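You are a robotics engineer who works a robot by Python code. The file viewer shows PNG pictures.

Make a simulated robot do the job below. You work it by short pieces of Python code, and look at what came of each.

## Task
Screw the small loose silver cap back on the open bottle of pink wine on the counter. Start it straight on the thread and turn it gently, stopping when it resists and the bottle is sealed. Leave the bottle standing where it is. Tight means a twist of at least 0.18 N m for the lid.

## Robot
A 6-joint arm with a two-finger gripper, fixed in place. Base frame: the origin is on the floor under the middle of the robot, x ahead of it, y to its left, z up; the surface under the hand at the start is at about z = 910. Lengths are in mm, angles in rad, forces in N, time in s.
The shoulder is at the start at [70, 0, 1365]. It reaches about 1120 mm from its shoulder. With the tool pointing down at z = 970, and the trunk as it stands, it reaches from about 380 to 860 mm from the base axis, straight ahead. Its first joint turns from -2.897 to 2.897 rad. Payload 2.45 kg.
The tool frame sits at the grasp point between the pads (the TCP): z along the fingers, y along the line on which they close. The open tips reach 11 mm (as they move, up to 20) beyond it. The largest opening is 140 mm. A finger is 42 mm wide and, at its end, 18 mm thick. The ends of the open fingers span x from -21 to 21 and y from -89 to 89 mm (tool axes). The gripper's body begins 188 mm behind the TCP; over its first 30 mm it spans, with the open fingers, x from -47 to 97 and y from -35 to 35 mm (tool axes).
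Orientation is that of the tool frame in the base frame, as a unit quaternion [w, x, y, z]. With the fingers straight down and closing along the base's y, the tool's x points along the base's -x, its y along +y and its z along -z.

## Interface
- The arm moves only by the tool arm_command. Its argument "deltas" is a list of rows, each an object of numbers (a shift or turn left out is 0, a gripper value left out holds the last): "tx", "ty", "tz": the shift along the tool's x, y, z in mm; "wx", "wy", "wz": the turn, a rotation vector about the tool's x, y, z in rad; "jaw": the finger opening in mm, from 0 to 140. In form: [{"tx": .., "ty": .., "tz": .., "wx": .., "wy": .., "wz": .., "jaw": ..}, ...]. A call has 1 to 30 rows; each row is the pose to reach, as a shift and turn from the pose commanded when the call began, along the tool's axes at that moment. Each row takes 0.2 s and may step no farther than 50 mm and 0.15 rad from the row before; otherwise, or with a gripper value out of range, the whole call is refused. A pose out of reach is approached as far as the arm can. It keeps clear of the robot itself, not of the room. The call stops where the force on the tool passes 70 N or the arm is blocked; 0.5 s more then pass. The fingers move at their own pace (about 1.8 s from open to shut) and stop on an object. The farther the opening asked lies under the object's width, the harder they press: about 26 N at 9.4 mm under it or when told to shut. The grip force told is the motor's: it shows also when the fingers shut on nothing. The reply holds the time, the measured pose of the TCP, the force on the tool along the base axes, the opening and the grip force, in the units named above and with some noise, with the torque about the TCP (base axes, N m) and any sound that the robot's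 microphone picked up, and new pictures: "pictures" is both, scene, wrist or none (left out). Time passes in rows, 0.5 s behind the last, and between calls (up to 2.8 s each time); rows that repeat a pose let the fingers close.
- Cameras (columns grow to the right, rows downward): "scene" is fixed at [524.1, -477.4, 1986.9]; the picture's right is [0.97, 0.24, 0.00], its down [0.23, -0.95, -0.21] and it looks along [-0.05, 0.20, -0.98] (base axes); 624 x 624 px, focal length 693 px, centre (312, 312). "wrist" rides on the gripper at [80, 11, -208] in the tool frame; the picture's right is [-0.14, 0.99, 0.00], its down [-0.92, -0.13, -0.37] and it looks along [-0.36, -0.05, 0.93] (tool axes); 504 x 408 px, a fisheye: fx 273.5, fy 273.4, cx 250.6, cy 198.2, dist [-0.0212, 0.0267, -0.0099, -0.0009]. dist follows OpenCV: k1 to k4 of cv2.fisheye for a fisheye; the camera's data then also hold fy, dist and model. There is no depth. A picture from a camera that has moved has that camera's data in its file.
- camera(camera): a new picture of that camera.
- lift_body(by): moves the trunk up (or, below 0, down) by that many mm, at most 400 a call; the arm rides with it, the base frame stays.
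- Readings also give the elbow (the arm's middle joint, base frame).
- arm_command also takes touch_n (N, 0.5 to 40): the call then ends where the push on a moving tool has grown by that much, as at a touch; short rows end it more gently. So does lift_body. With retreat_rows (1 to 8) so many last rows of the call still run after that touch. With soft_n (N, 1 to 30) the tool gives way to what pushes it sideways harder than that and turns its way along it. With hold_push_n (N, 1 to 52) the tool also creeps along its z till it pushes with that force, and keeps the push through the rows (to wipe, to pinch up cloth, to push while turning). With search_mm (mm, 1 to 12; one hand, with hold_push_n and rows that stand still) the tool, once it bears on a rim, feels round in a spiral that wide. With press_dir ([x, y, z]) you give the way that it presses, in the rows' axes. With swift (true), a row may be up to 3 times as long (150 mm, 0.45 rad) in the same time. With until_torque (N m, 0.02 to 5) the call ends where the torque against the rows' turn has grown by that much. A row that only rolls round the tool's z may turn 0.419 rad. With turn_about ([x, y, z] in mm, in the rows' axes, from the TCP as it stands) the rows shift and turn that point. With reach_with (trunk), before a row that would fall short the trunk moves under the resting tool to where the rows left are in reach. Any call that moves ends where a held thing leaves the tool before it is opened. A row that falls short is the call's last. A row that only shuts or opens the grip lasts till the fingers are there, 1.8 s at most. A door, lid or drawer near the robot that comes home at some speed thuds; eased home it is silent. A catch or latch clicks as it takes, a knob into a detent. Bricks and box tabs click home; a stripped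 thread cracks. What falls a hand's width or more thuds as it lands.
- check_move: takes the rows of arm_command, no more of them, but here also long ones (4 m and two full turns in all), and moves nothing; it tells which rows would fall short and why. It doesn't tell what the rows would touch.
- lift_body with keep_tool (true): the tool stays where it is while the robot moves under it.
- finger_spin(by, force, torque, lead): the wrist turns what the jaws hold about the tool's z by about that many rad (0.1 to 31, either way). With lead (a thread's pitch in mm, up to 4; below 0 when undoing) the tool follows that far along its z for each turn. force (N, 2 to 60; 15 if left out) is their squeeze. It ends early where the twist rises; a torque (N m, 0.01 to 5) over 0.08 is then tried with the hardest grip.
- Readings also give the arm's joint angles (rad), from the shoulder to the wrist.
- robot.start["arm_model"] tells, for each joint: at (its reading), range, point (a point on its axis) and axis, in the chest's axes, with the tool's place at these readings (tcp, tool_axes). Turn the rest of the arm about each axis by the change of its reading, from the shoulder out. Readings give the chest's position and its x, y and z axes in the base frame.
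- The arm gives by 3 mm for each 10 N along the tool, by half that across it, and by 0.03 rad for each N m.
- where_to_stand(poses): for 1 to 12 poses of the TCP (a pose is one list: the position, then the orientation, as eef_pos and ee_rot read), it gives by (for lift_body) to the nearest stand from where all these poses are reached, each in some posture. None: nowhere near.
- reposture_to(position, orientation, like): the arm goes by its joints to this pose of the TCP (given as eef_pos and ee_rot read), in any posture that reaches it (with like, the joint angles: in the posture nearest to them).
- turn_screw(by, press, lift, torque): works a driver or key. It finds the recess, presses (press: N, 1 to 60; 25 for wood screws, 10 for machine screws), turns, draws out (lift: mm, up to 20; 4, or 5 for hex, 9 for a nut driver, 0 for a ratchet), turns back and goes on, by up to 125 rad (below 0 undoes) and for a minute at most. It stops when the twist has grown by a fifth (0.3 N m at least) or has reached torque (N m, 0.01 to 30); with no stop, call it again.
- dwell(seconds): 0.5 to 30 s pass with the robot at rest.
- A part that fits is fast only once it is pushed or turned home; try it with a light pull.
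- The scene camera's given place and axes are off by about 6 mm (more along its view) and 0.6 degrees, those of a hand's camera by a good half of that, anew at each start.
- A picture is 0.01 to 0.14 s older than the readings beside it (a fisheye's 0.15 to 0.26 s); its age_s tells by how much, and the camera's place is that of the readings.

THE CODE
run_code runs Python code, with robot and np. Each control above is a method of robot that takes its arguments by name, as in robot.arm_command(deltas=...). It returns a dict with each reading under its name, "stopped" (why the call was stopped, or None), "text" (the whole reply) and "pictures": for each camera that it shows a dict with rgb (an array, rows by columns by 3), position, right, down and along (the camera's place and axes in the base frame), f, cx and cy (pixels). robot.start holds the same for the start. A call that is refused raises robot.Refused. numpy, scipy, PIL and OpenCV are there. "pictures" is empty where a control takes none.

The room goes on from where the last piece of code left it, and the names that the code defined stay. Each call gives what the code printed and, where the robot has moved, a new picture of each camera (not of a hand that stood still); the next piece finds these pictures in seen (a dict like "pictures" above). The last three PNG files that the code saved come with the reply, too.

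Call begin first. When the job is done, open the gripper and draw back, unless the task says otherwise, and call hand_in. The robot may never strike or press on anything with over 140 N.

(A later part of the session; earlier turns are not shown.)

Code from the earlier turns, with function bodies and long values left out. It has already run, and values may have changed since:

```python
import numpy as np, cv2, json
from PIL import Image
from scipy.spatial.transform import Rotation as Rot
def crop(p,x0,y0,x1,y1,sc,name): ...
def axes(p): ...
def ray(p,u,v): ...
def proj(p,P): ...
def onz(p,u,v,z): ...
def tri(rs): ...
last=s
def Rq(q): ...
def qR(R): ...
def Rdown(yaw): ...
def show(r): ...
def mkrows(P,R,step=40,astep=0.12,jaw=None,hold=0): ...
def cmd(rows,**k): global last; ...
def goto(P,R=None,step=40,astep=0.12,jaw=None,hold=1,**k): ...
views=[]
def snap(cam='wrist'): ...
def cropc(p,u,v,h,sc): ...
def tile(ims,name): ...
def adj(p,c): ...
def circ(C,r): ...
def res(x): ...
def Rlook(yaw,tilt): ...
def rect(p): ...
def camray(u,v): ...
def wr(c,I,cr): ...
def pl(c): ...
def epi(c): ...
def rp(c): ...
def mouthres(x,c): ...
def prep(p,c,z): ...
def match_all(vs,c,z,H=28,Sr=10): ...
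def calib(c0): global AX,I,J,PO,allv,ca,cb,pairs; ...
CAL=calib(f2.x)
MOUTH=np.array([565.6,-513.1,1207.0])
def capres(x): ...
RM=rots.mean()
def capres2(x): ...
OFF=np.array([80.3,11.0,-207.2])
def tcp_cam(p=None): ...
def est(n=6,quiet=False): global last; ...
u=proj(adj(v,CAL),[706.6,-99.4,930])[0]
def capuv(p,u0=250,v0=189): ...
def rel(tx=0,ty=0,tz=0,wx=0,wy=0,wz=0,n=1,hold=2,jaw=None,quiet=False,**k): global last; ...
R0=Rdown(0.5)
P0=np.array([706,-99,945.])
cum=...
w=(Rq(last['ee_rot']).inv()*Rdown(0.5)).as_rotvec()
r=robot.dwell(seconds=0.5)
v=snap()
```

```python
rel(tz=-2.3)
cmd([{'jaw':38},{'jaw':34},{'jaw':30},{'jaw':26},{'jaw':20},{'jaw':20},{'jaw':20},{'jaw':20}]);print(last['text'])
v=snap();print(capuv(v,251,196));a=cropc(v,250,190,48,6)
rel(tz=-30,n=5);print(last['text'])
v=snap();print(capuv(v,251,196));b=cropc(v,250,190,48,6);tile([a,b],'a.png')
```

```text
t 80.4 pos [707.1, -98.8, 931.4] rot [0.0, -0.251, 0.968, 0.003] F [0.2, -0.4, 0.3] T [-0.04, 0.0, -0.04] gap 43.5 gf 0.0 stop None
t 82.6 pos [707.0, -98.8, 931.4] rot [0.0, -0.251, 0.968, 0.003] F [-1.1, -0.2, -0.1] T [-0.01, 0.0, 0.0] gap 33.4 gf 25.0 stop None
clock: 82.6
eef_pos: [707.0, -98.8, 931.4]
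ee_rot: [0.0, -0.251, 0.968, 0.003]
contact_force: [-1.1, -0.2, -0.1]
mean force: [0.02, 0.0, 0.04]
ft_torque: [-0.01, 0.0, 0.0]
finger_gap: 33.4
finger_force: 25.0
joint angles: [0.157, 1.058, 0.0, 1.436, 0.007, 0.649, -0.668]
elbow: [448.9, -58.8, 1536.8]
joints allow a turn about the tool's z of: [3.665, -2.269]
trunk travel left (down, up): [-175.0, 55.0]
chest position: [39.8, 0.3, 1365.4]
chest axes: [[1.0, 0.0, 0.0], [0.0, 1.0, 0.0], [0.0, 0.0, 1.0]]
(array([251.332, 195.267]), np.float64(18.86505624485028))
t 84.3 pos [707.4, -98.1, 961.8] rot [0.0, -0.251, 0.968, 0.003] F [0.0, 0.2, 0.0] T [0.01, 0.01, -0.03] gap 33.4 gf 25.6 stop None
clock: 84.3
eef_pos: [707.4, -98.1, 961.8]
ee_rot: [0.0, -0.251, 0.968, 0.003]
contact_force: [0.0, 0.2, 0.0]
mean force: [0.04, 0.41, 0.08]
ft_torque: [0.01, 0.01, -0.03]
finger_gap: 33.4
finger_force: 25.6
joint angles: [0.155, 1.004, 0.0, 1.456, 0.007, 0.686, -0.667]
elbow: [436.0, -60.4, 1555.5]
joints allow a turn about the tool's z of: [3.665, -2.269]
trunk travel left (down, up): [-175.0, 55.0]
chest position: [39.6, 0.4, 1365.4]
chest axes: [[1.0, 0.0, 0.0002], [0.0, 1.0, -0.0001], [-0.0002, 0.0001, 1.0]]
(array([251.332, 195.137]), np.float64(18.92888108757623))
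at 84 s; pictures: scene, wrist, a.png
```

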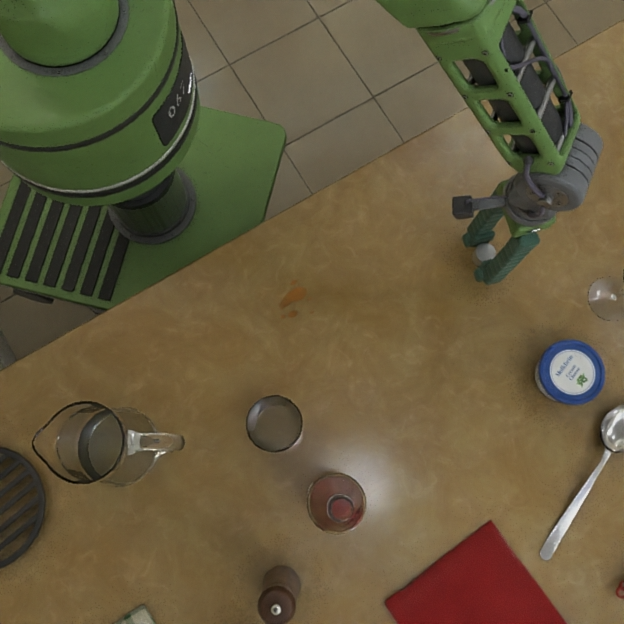

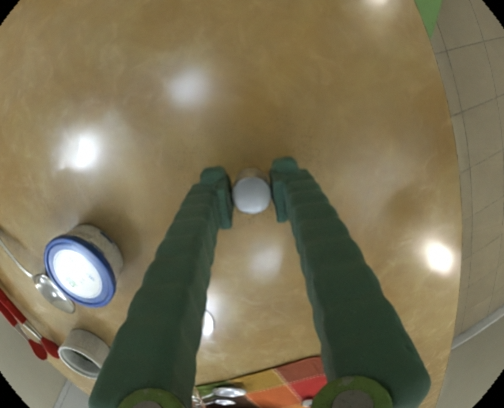

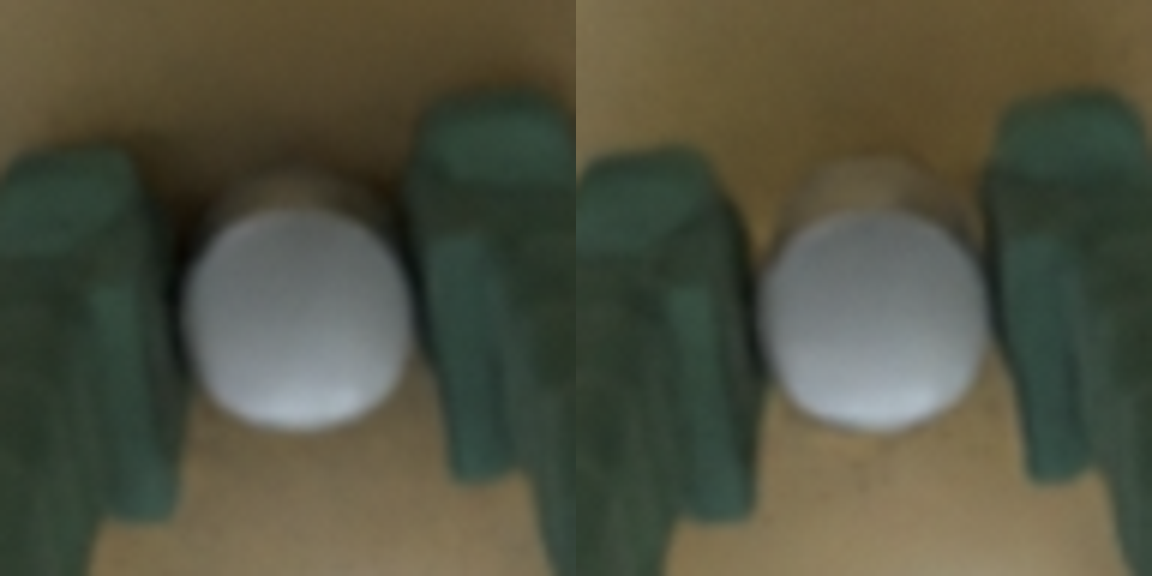

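```python
def toolcam():
    q=dict(views[0]);q['position']=OFF.copy();q['right'],q['down'],q['along']=RM.as_matrix().T
    return adj(q,CAL)
TC=toolcam()
for z in (0,1.5,3): print(onz(TC,251.25,195.1,z))
uv=proj(TC,circ([0,0,1.5],16));print(uv.min(0),uv.max(0),'seen',np.array([183,209])/6+[201.5,141.5],np.array([413,433])/6+[201.5,141.5])
for z in (19,21.5,24):print(z,proj(TC,circ([0,0,z],16)).min(0)[1],156/6+141.5)
goto([700,-130,1290],Rdown(0.8))
print(robot.check_move(deltas=mkrows([565.6,-513.1,1290],Rdown(1.9)))['text'])
goto([565.6,-513.1,1290],Rdown(1.9),step=30,hold=3);print(last['text'])
v=snap();print(capuv(v,251,196));cropc(v,250,180,48,8).save('a.png')
```

```text
[-0.032  0.314  0.   ]
[-0.601  0.247  1.5  ]
[-1.17  0.18  3.  ]
[230.775 175.196] [270.893 212.713] seen [232.    176.333] [270.333 213.667]
19 169.19747705519785 167.5
21.5 168.41175877414813 167.5
24 167.64224118653524 167.5
t 86.6 pos [702.2, -131.7, 1288.3] rot [-0.001, -0.388, 0.922, 0.0] F [-0.9, -0.5, 0.9] T [0.01, 0.04, -0.01] gap 32.2 gf 26.0 stop None
every row is in reach
t 90.4 pos [564.0, -510.9, 1292.7] rot [0.0, 0.816, -0.579, 0.0] F [0.1, 0.0, 0.4] T [0.02, 0.01, 0.0] gap 32.2 gf 25.9 stop None
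clock: 90.4
eef_pos: [564.0, -510.9, 1292.7]
ee_rot: [0.0, 0.816, -0.579, 0.0]
contact_force: [0.1, 0.0, 0.4]
mean force: [-0.47, 0.11, -0.13]
ft_torque: [0.02, 0.01, 0.0]
finger_gap: 32.2
finger_force: 25.9
joint angles: [0.803, 0.791, 0.0, 0.929, 0.0, 1.422, -2.709]
elbow: [296.2, -233.5, 1629.6]
joints allow a turn about the tool's z of: [5.585, -0.175]
trunk travel left (down, up): [-175.0, 55.0]
chest position: [39.5, -0.2, 1365.2]
chest axes: [[1.0, 0.0, -0.0002], [0.0, 1.0, 0.0004], [0.0002, -0.0004, 1.0]]
(array([248.406, 192.979]), np.float64(15.460782766345044))
at 90 s; pictures: scene, wrist, a.png
```

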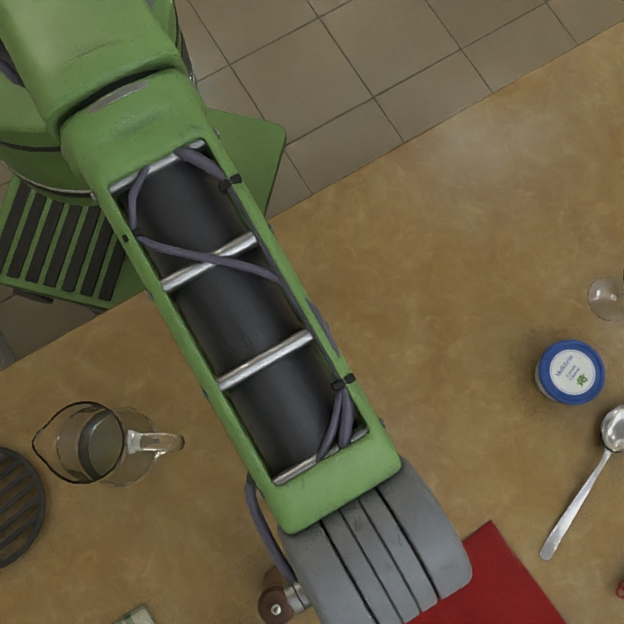

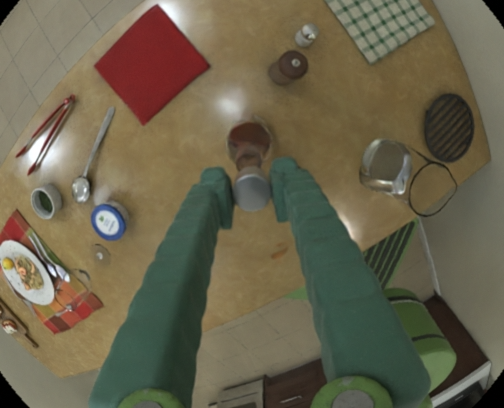

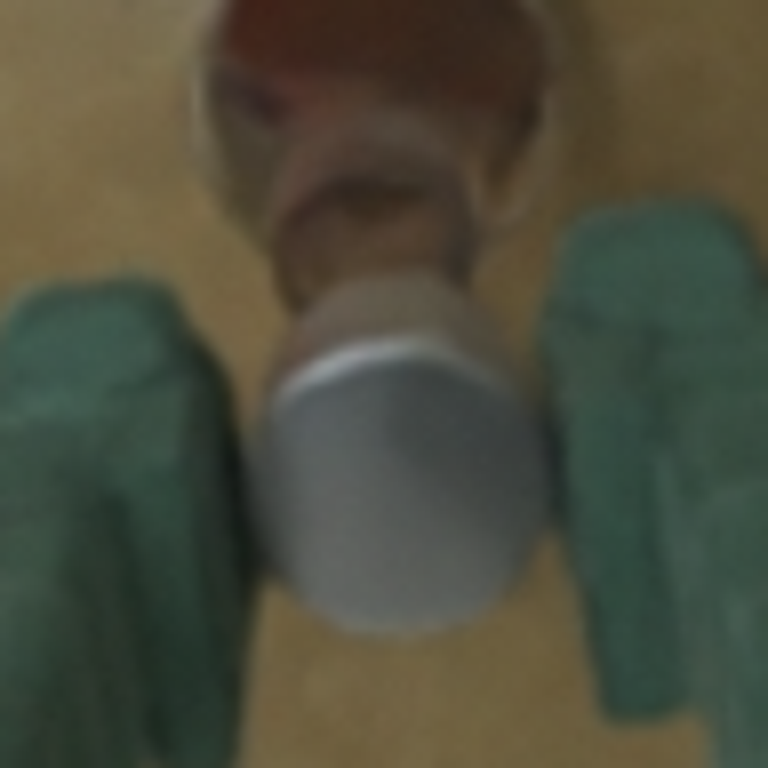

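```python
def Rzx(z,x):
    z=np.array(z,float);z/=np.linalg.norm(z);x=np.array(x,float);x-=z*(x@z);x/=np.linalg.norm(x)
    return Rot.from_matrix(np.c_[x,np.cross(z,x),z])
def chk(P,R):
    p0=np.array(last['eef_pos']);R0=Rq(last['ee_rot'])
    t=R0.inv().apply(np.array(P,float)-p0); w=(R0.inv()*R).as_rotvec()
    rows=[dict(zip(['tx','ty','tz','wx','wy','wz'],map(float,np.r_[t*a,w*a]))) for a in np.linspace(0.1,1,10)]
    print(P,robot.check_move(deltas=rows)['text'])
goto([565.6,-480,1350],Rdown(0.5),step=20)
v=snap();cropc(v,250,180,48,8).save('a.png')
for P in ([560,-450,1600],[560,-450,1700]):
    chk(P,Rzx([0.78,-0.62,0],[0,0,-1]));chk(P,Rzx([0.78,-0.62,0],[0,0,1]));chk(P,Rzx([0.78,-0.62,0],[-.62,-.78,0]))
```

```text
t 93.1 pos [565.1, -480.1, 1350.6] rot [0.001, -0.245, 0.969, -0.002] F [0.1, -0.2, -0.1] T [-0.07, 0.0, 0.02] gap 32.2 gf 25.8 stop None
[560, -450, 1600] every row is in reach
[560, -450, 1600] would fall short: row 10 (row 10: joint 4 at its end (1 is at the shoulder); short by 22.0 mm and 0.227 rad; another posture of the arm reaches the last pose; with reach_with the robot looks for a place from which the rows are in reach)
[560, -450, 1600] every row is in reach
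[560, -450, 1700] every row is in reach
[560, -450, 1700] would fall short: row 10 (row 10: joint 4 at its end (1 is at the shoulder); short by 23.0 mm and 0.175 rad; another posture of the arm reaches the last pose; with reach_with the robot looks for a place from which the rows are in reach)
[560, -450, 1700] would fall short: row 9, 10 (row 9: the arm can't take that pose from this posture; short by 30.0 mm and 0.14 rad; another posture of the arm reaches the last pose; with reach_with the robot looks for a place from which the rows are in reach)
at 93 s; pictures: scene, wrist, a.png
```

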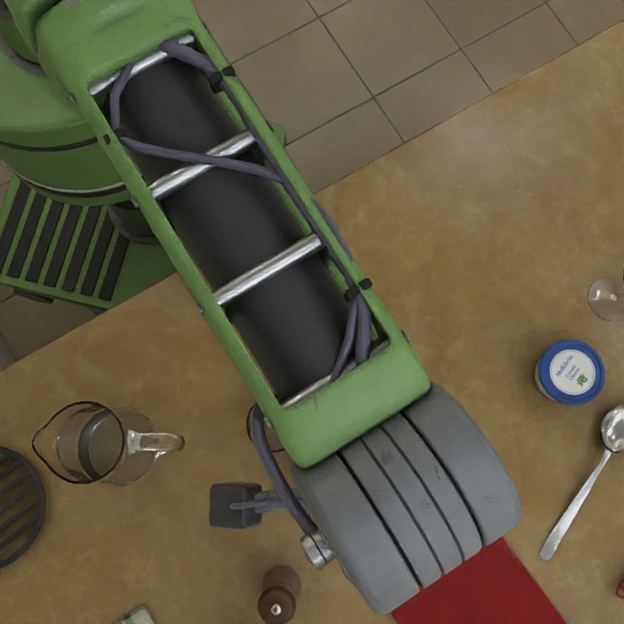

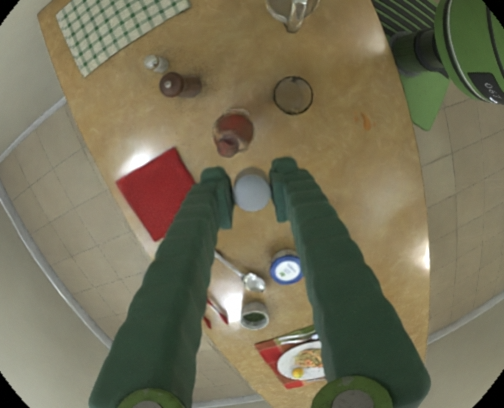

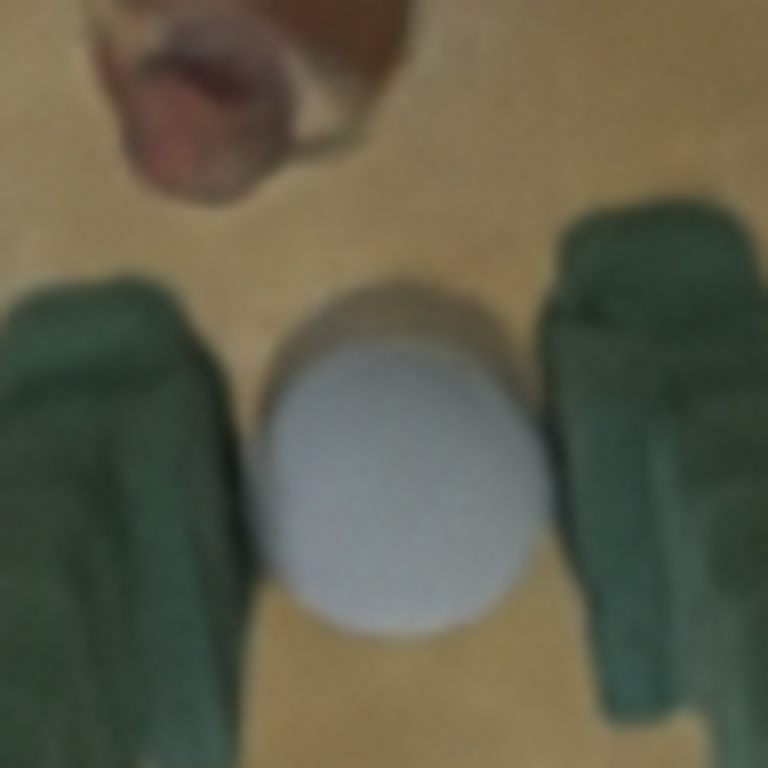

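```python
RH=Rzx([0.78,-0.62,0],[0,0,-1])
goto([560,-450,1620],RH,step=20,astep=0.08,hold=3);print(last['text'])
sv1=snap('scene');u=proj(sv1,last['eef_pos'])[0];print(u);cropc(sv1,*u,90,5).save('a.png');pose1=dict(last)
```

```text
t 98.9 pos [558.9, -451.3, 1618.9] rot [0.668, 0.229, 0.67, -0.23] F [0.3, -0.4, 0.0] T [-0.01, -0.02, 0.01] gap 32.2 gf 25.8 stop None
clock: 98.9
eef_pos: [558.9, -451.3, 1618.9]
ee_rot: [0.668, 0.229, 0.67, -0.23]
contact_force: [0.3, -0.4, 0.0]
mean force: [-0.26, 0.3, -0.09]
ft_torque: [-0.01, -0.02, 0.01]
finger_gap: 32.2
finger_force: 25.8
joint angles: [0.819, -0.103, 0.0, 2.211, 2.841, 0.553, -2.887]
elbow: [68.3, 0.3, 1780.7]
joints allow a turn about the tool's z of: [5.76, 0.0]
trunk travel left (down, up): [-175.0, 55.0]
chest position: [39.9, 0.4, 1365.4]
chest axes: [[1.0, 0.0, 0.0], [0.0, 1.0, 0.0], [0.0, 0.0, 1.0]]
[388.233 427.536]
at 99 s; pictures: scene, wrist, a.png
```

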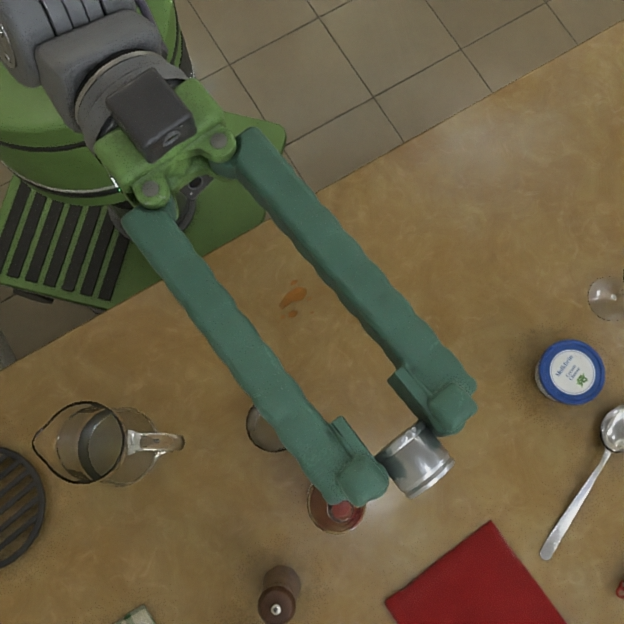

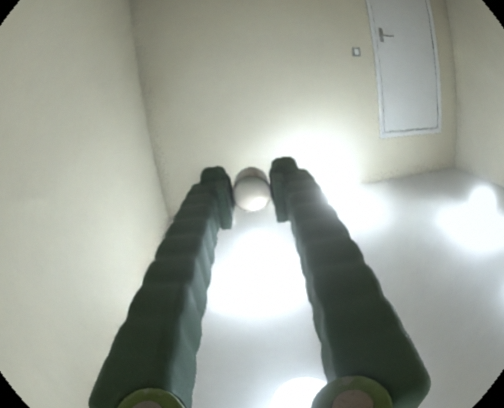

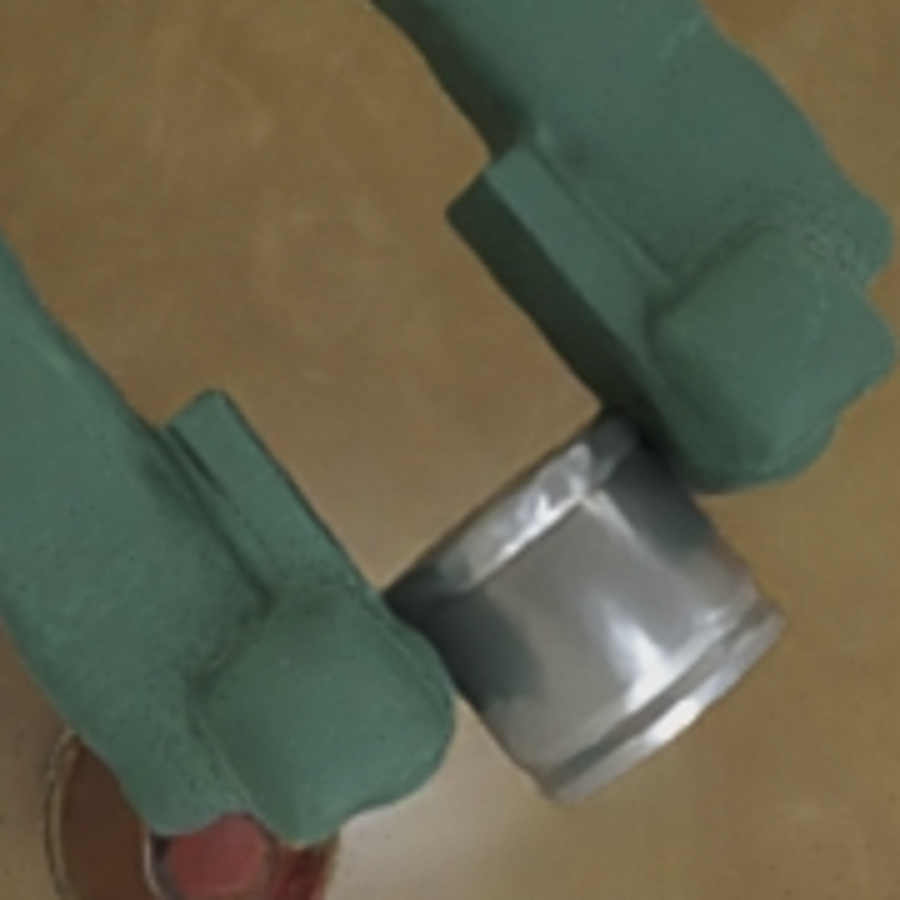

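```python
u0,v0=388,428
def sp(a,b,z=1619): return onz(sv1,u0-90+a/5-.5,v0-90+b/5-.5,z)
Rt=Rq(pose1['ee_rot']);Pt=np.array(pose1['eef_pos'])
for nm,(a,b,z) in dict(tl=(383,595,1619),tr=(618,405,1619),br=(785,615,1619),bl=(560,803,1619),padL=(215,392,1634),padRfar=(450,215,1604),padRnear=(490,165,1634),tipL=(435,765,1619),tipR=(720,490,1619)).items():
    print(nm,Rt.inv().apply(sp(a,b,z)-Pt))
cropc(sv1,410,455,50,9).save('a.png')
v=snap()
tile([cropc(views[i],251,190,32,7) for i in (18,20,22,-1)],'b.png');print(len(views))
```

```text
tl [ -0.081 -15.277   6.877]
tr [-0.153 16.537  7.12 ]
br [-0.213 16.163 34.378]
bl [ -0.144 -14.322  34.32 ]
padL [-15.018 -16.939 -19.932]
padRfar [ 14.903  17.85  -19.544]
padRnear [-15.099  19.583 -20.376]
tipL [ -0.102 -21.973  23.432]
tipR [-0.189 19.207 20.471]
24
at 99 s; pictures: a.png, b.png
```

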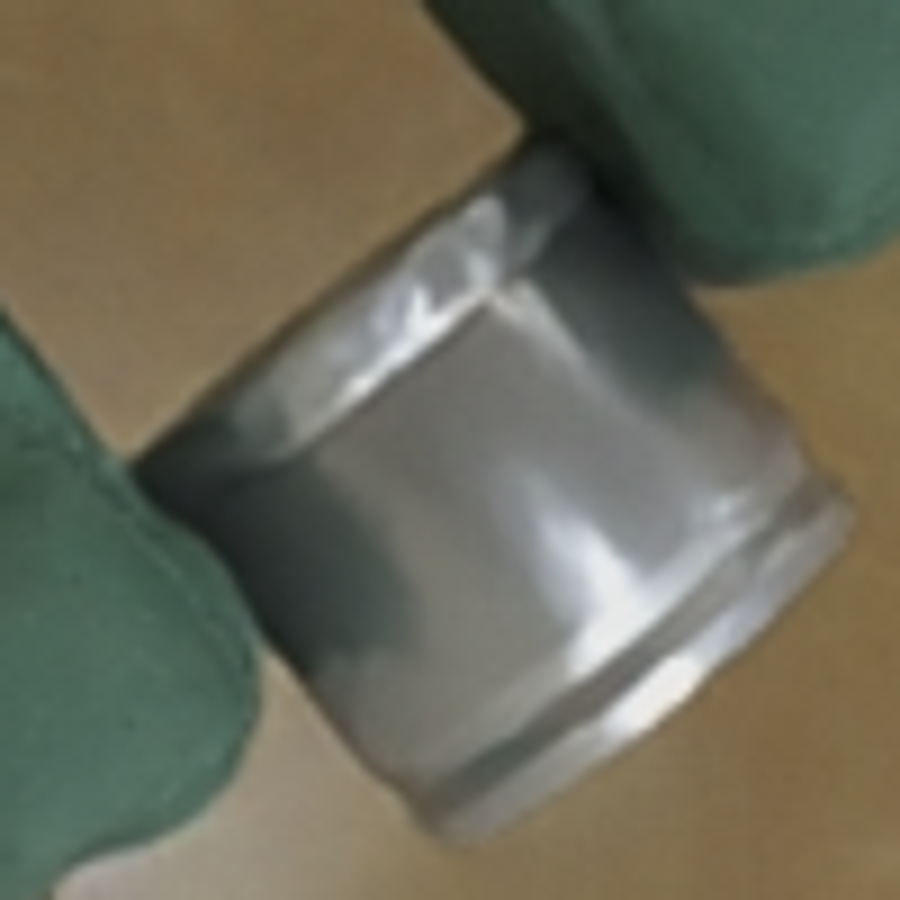

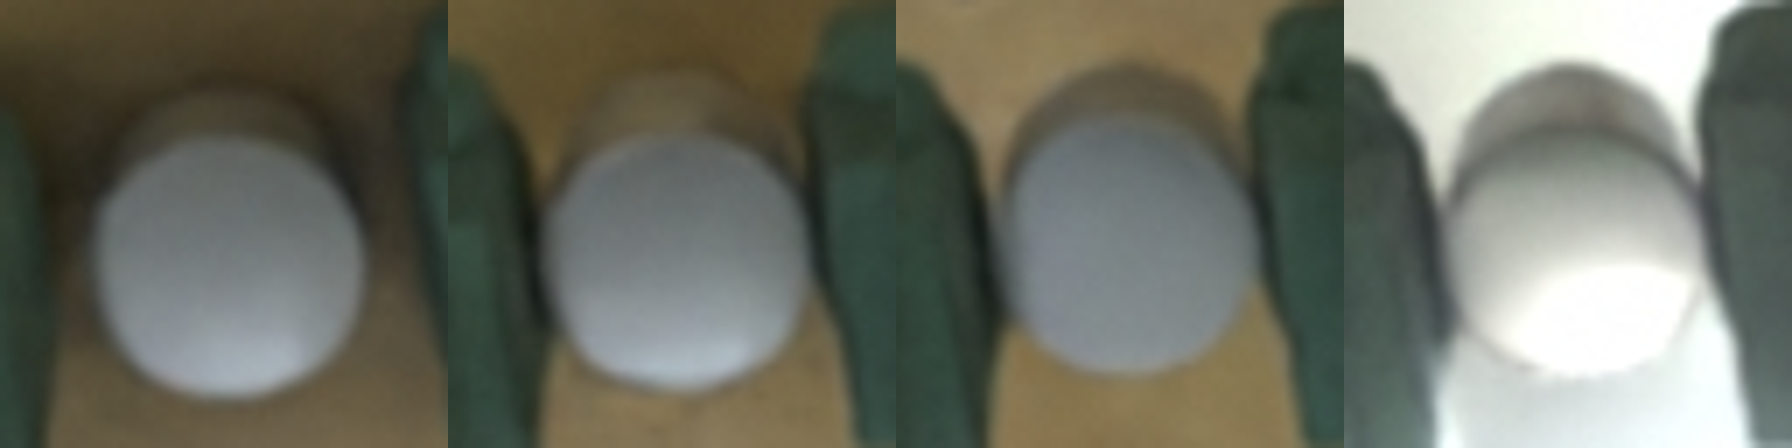

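```python
rel(wz=np.pi/2,n=14,hold=3)
sv2=snap('scene');pose2=dict(last);cropc(sv2,400,440,60,7).save('a.png')
im=cropc(sv2,400,440,60,7)
from PIL import ImageDraw
d=ImageDraw.Draw(im);Rt=Rq(pose2['ee_rot']);Pt=np.array(pose2['eef_pos'])
for z in (7,34.3):
    uv=(proj(sv2,Pt+Rt.apply(circ([0,0,z],15.5)))-[340,380]+.5)*7
    d.line([tuple(a) for a in uv],fill=(255,0,0))
im.save('b.png')
```

```text
t 102.4 pos [560.7, -451.3, 1618.7] rot [0.636, 0.636, 0.309, 0.309] F [-0.7, 1.1, -0.2] T [-0.02, 0.0, 0.0] gap 32.2 gf 25.8 stop None
at 102 s; pictures: scene, wrist, a.png, b.png
```

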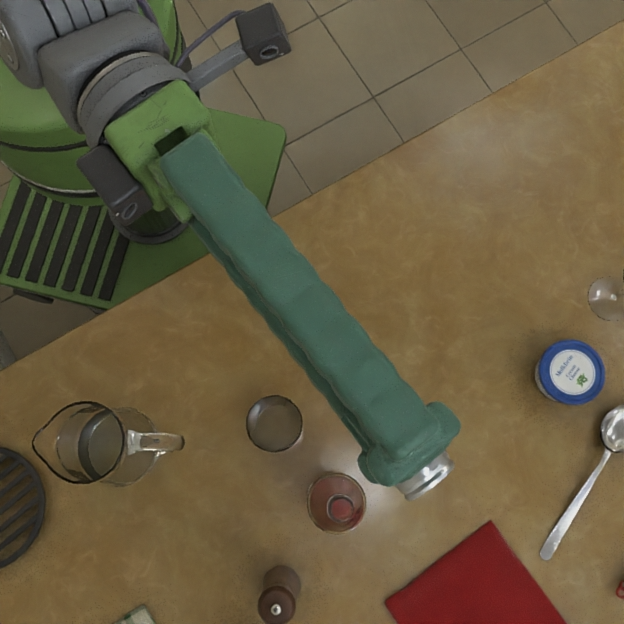

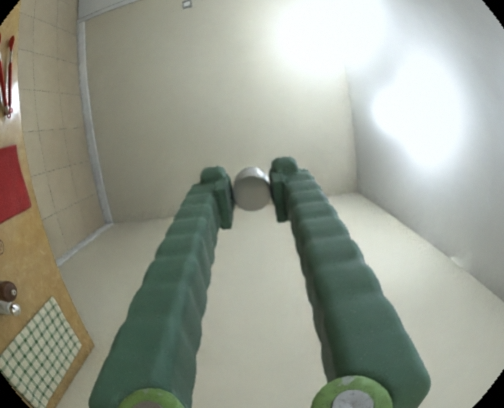

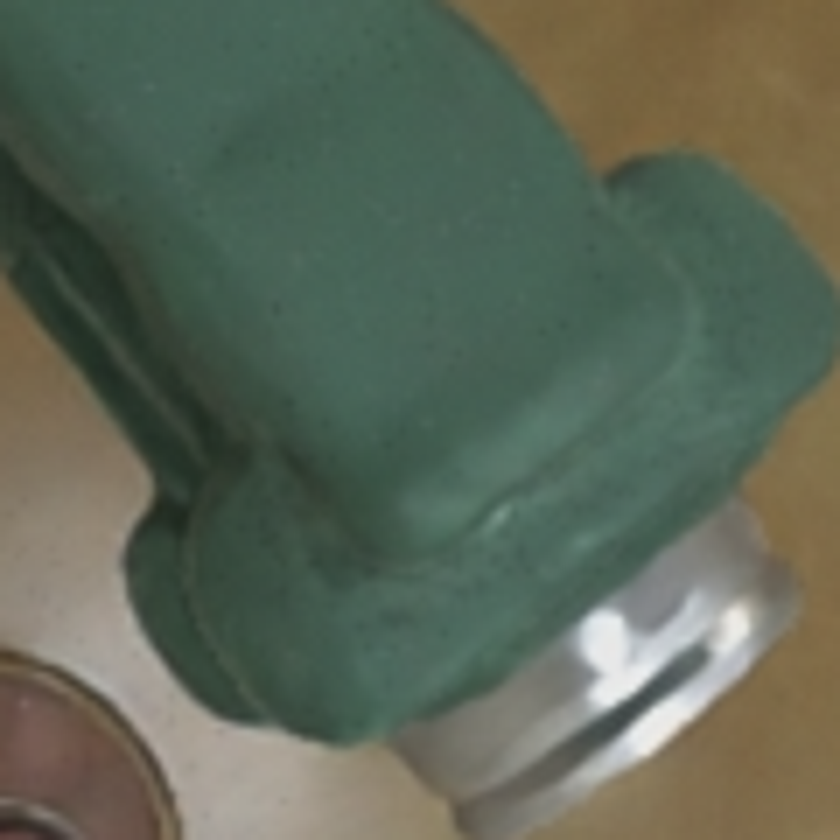

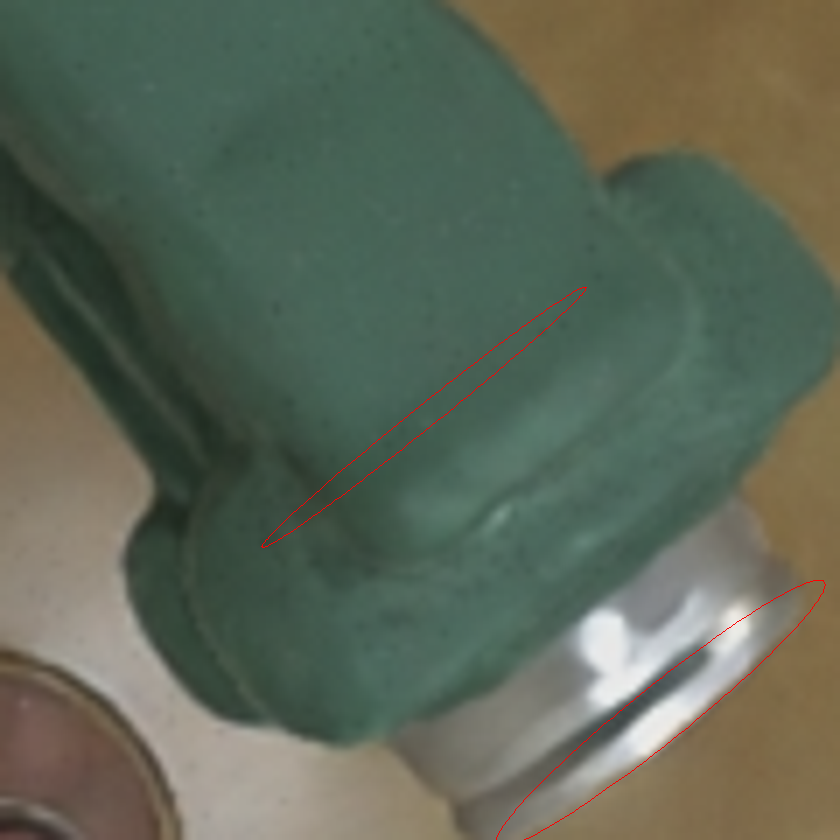

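```python
rel(wz=np.pi/2,n=14,hold=3);sv3=snap('scene')
rel(wz=np.pi/2,n=14,hold=3);sv4=snap('scene')
def rotcrop(p):
    # resample in tool-aligned horizontal plane, 10 px/mm
    Rt=Rq(pose1['ee_rot']);Pt=np.array(pose1['eef_pos'])
    yy,zz=np.meshgrid(np.arange(-22,22,.1),np.arange(0,42,.1))
    uv=proj(p,Pt+Rt.apply(np.c_[0*yy.ravel(),yy.ravel(),zz.ravel()])).astype(np.float32)
    im=Image.fromarray(cv2.remap(p['rgb'],uv[:,0].reshape(yy.shape),uv[:,1].reshape(yy.shape),cv2.INTER_CUBIC))
    d=ImageDraw.Draw(im)
    for x in (220-143,220+162):d.line([(x,360),(x,420)],fill=(255,0,0))
    d.line([(0,343),(50,343)],fill=(255,0,0));d.line([(400,343),(440,343)],fill=(255,0,0))
    return im
tile([rotcrop(p) for p in (sv1,sv3)],'a.png');tile([rotcrop(p) for p in (sv2,sv4)],'b.png')
```

```text
t 105.9 pos [559.3, -450.1, 1618.7] rot [0.232, 0.669, -0.231, 0.667] F [0.4, 0.0, -0.1] T [-0.03, 0.0, 0.04] gap 32.2 gf 26.1 stop None
t 109.4 pos [559.3, -449.5, 1620.4] rot [-0.309, 0.309, -0.636, 0.636] F [-0.2, 0.3, -0.1] T [-0.01, -0.02, 0.01] gap 32.2 gf 25.7 stop None
at 109 s; pictures: scene, wrist, a.png, b.png
```

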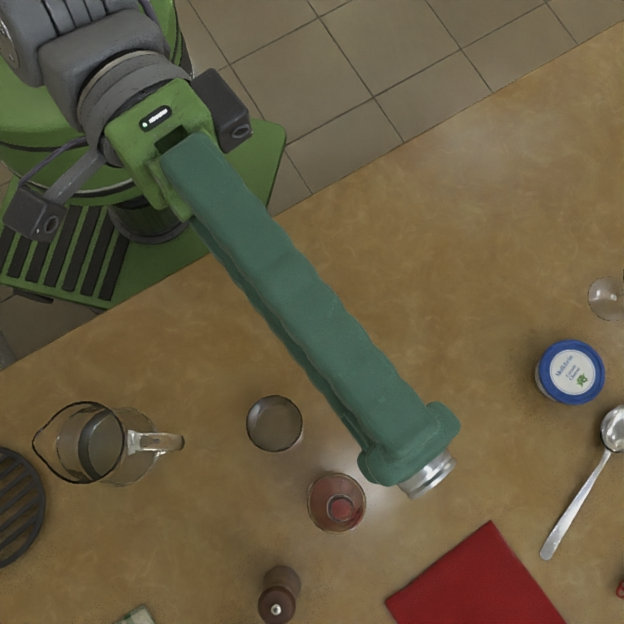

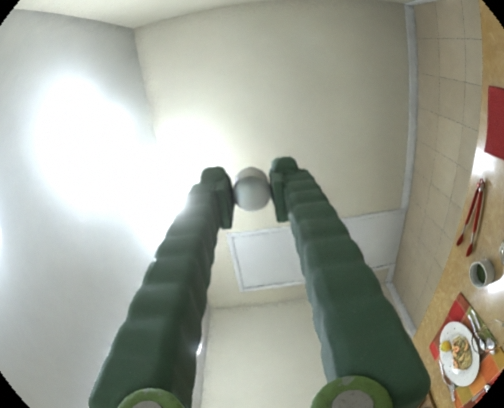

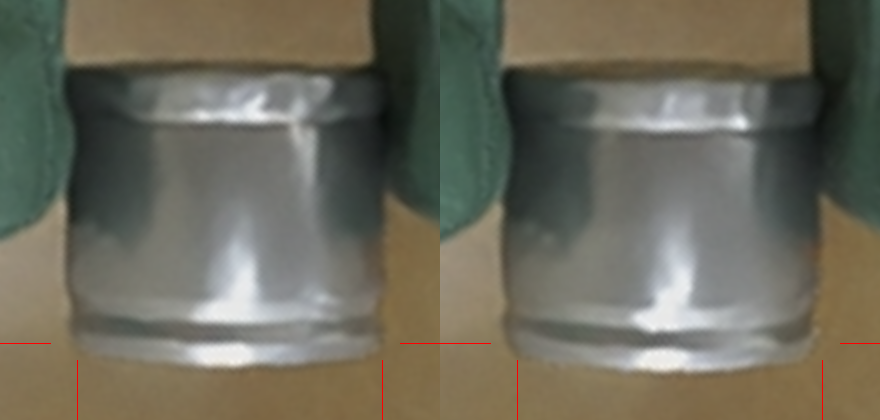

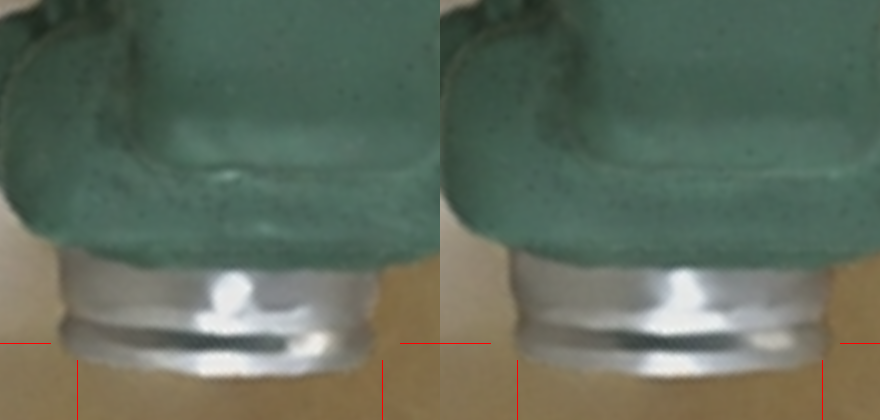

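```python
rel(wz=-np.pi/2,n=14,hold=0);rel(wz=-np.pi/2,n=14,hold=0);rel(wz=-np.pi/2,n=14,hold=1)
print(robot.check_move(deltas=mkrows([565.6,-480,1350],Rdown(0.5),20,0.08))['text'])
goto([565.6,-480,1350],Rdown(0.5),step=20,astep=0.07,hold=2);print(last['text'])
v=snap();cropc(v,250,180,48,8).save('a.png')
```

```text
t 112.7 pos [559.8, -450.2, 1619.0] rot [0.232, 0.667, -0.233, 0.669] F [0.2, -0.1, 0.1] T [0.0, -0.01, 0.02] gap 32.2 gf 26.0 stop None
t 115.9 pos [560.5, -450.1, 1619.9] rot [0.636, 0.636, 0.311, 0.307] F [-0.2, 0.8, -0.6] T [0.03, -0.02, -0.02] gap 32.2 gf 25.7 stop None
t 119.1 pos [560.1, -448.7, 1619.3] rot [0.667, 0.231, 0.67, -0.231] F [0.2, -0.1, 0.5] T [0.01, -0.04, 0.03] gap 32.2 gf 26.0 stop None
every row is in reach
t 125.7 pos [565.7, -480.9, 1350.9] rot [0.001, -0.241, 0.971, -0.003] F [0.4, 0.3, 0.1] T [0.01, -0.03, 0.04] gap 32.2 gf 26.0 stop None
clock: 125.7
eef_pos: [565.7, -480.9, 1350.9]
ee_rot: [0.001, -0.241, 0.971, -0.003]
contact_force: [0.4, 0.3, 0.1]
mean force: [0.05, -0.21, -0.17]
ft_torque: [0.01, -0.03, 0.04]
finger_gap: 32.2
finger_force: 26.0
joint angles: [0.77, 0.719, 0.0, 0.906, 0.002, 1.511, -1.258]
elbow: [288.0, -214.0, 1649.6]
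joints allow a turn about the tool's z of: [4.189, -1.745]
trunk travel left (down, up): [-175.0, 55.0]
chest position: [39.8, 0.4, 1365.4]
chest axes: [[1.0, 0.0, 0.0001], [0.0, 1.0, 0.0], [-0.0001, 0.0, 1.0]]
at 126 s; pictures: scene, wrist, a.png
```

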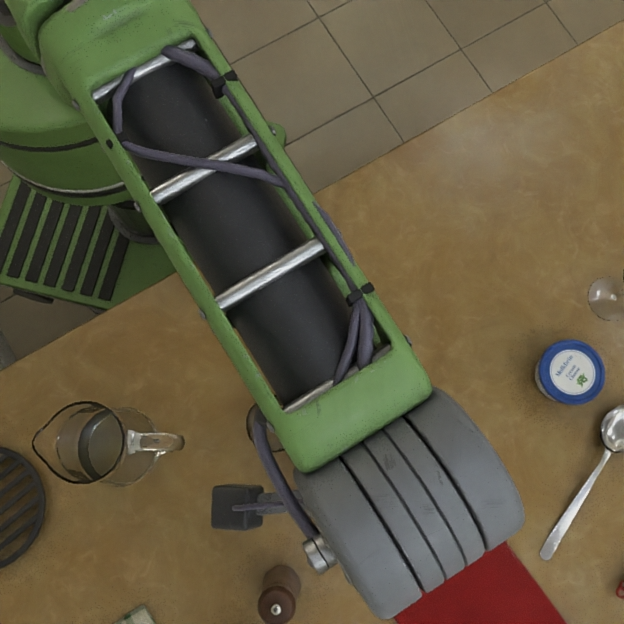

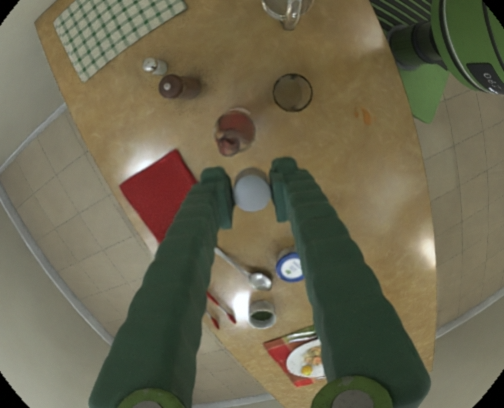

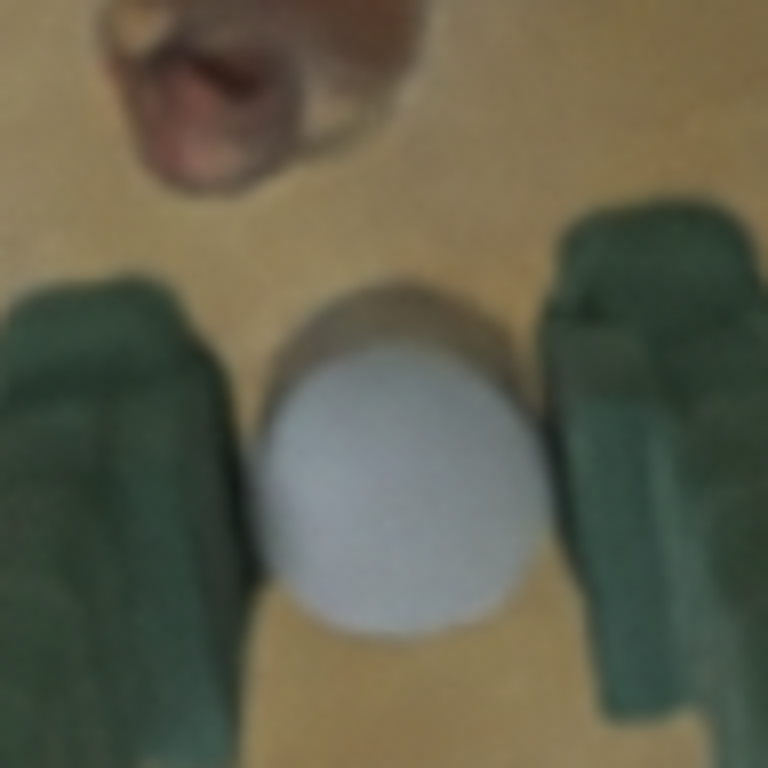

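```python
YAW=1.9;RT=Rdown(YAW)
TGT=MOUTH+RT.apply([0.75,0,0])
goto([TGT[0],TGT[1],1300],RT,step=20,hold=2)
goto([TGT[0],TGT[1],1258],RT,step=10,hold=2)
def jig(n=4,d=3):
    Ps=[]
    for i in range(n):
        for sg in (-1,1):
            rel(tz=sg*d,quiet=True,hold=1);dz=np.array([0,0,d if sg<0 else 0])
            Ps.append(np.array(last['eef_pos'])-dz);Ps.append(tcp_cam()[0]-dz)
    Ps=np.array(Ps);R=Rq(last['ee_rot'])
    print('jig',Ps.mean(0),'read',Ps[::2].mean(0),'cam',Ps[1::2].mean(0),'sd',Ps.std(0),'lean',R.apply([0,0,1])[:2])
    return Ps.mean(0),R
P,R=jig()
print('rim',P+R.apply([-0.75,0,35]),'mouth',MOUTH)
def overlay(v,P,R,name,sc=10):
    im=cropc(v,250,175,40,sc);d=ImageDraw.Draw(im)
    for z,r_,col in ((1207,13.65,(255,0,0)),(1181,14.7,(0,255,255))):
        pts=R.inv().apply(circ([MOUTH[0],MOUTH[1],z],r_)-P)
        uv=(proj(TC,pts)-[210,135]+.5)*sc
        for a in uv[::5]: d.ellipse([a[0]-1,a[1]-1,a[0]+1,a[1]+1],fill=col)
    tile([cropc(v,250,175,40,sc),im],name)
v=snap();overlay(v,P,R,'a.png')
```

```text
t 128.6 pos [566.5, -514.6, 1299.8] rot [0.0, 0.814, -0.58, -0.002] F [0.4, -0.1, 0.6] T [0.02, 0.0, 0.02] gap 32.2 gf 26.3 stop None
t 130.2 pos [565.7, -513.4, 1257.5] rot [-0.004, 0.814, -0.581, 0.002] F [0.0, 0.8, 0.5] T [0.01, -0.01, 0.03] gap 32.2 gf 26.0 stop None
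jig [ 565.301 -513.054 1257.909] read [ 565.613 -513.288 1258.15 ] cam [ 564.989 -512.82  1257.668] sd [0.708 0.663 0.638] lean [0.008 0.004]
rim [ 565.333 -512.198 1222.911] mouth [ 565.6 -513.1 1207. ]
at 135 s; pictures: scene, wrist, a.png
```

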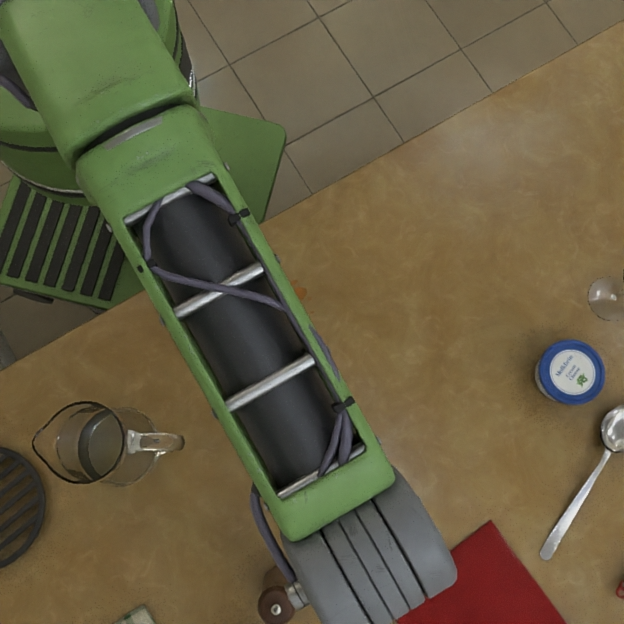

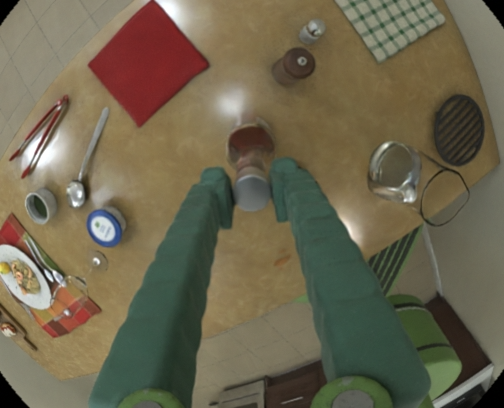

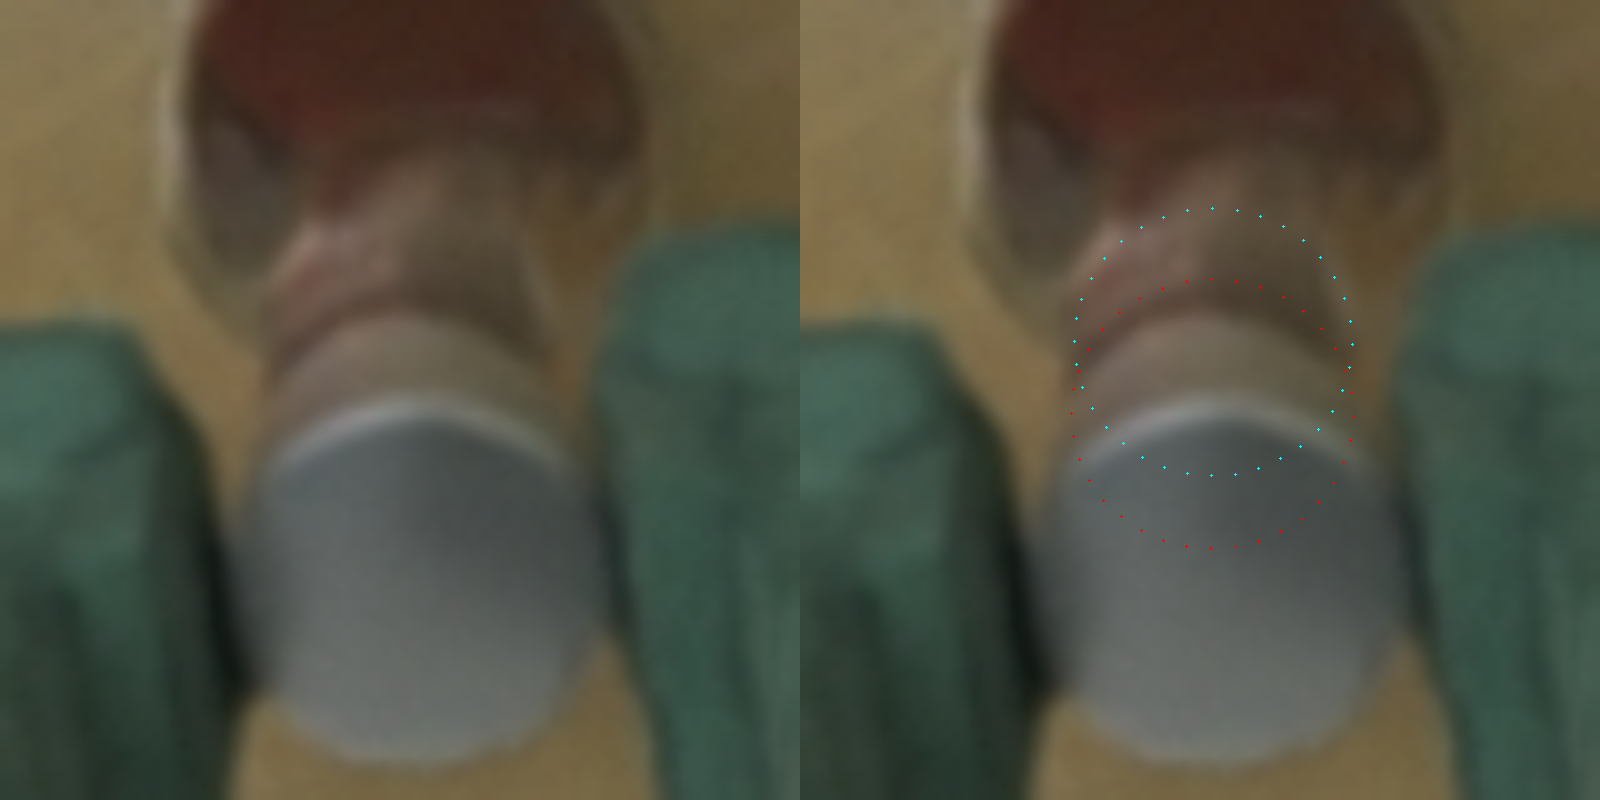

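```python
R=Rq(last['ee_rot'])
t=R.inv().apply([0.5,-0.7,0]);w=0.7*(R.inv()*RT).as_rotvec()
rel(t[0],t[1],6,w[0],w[1],0,n=2)
P,R=jig(3,2.5);print('rim',P+R.apply([-0.75,0,35]),'mouth',MOUTH)
v=snap();overlay(v,P,R,'a.png')
```

```text
t 135.6 pos [566.8, -514.2, 1251.5] rot [0.0, 0.814, -0.581, -0.003] F [1.1, 1.2, -0.9] T [0.0, 0.01, -0.04] gap 32.2 gf 25.5 stop None
jig [ 566.248 -514.213 1251.921] read [ 566.483 -514.183 1252.467] cam [ 566.013 -514.242 1251.375] sd [0.524 0.529 0.814] lean [-0.005  0.003]
rim [ 565.833 -513.381 1216.925] mouth [ 565.6 -513.1 1207. ]
at 139 s; pictures: scene, wrist, a.png
```

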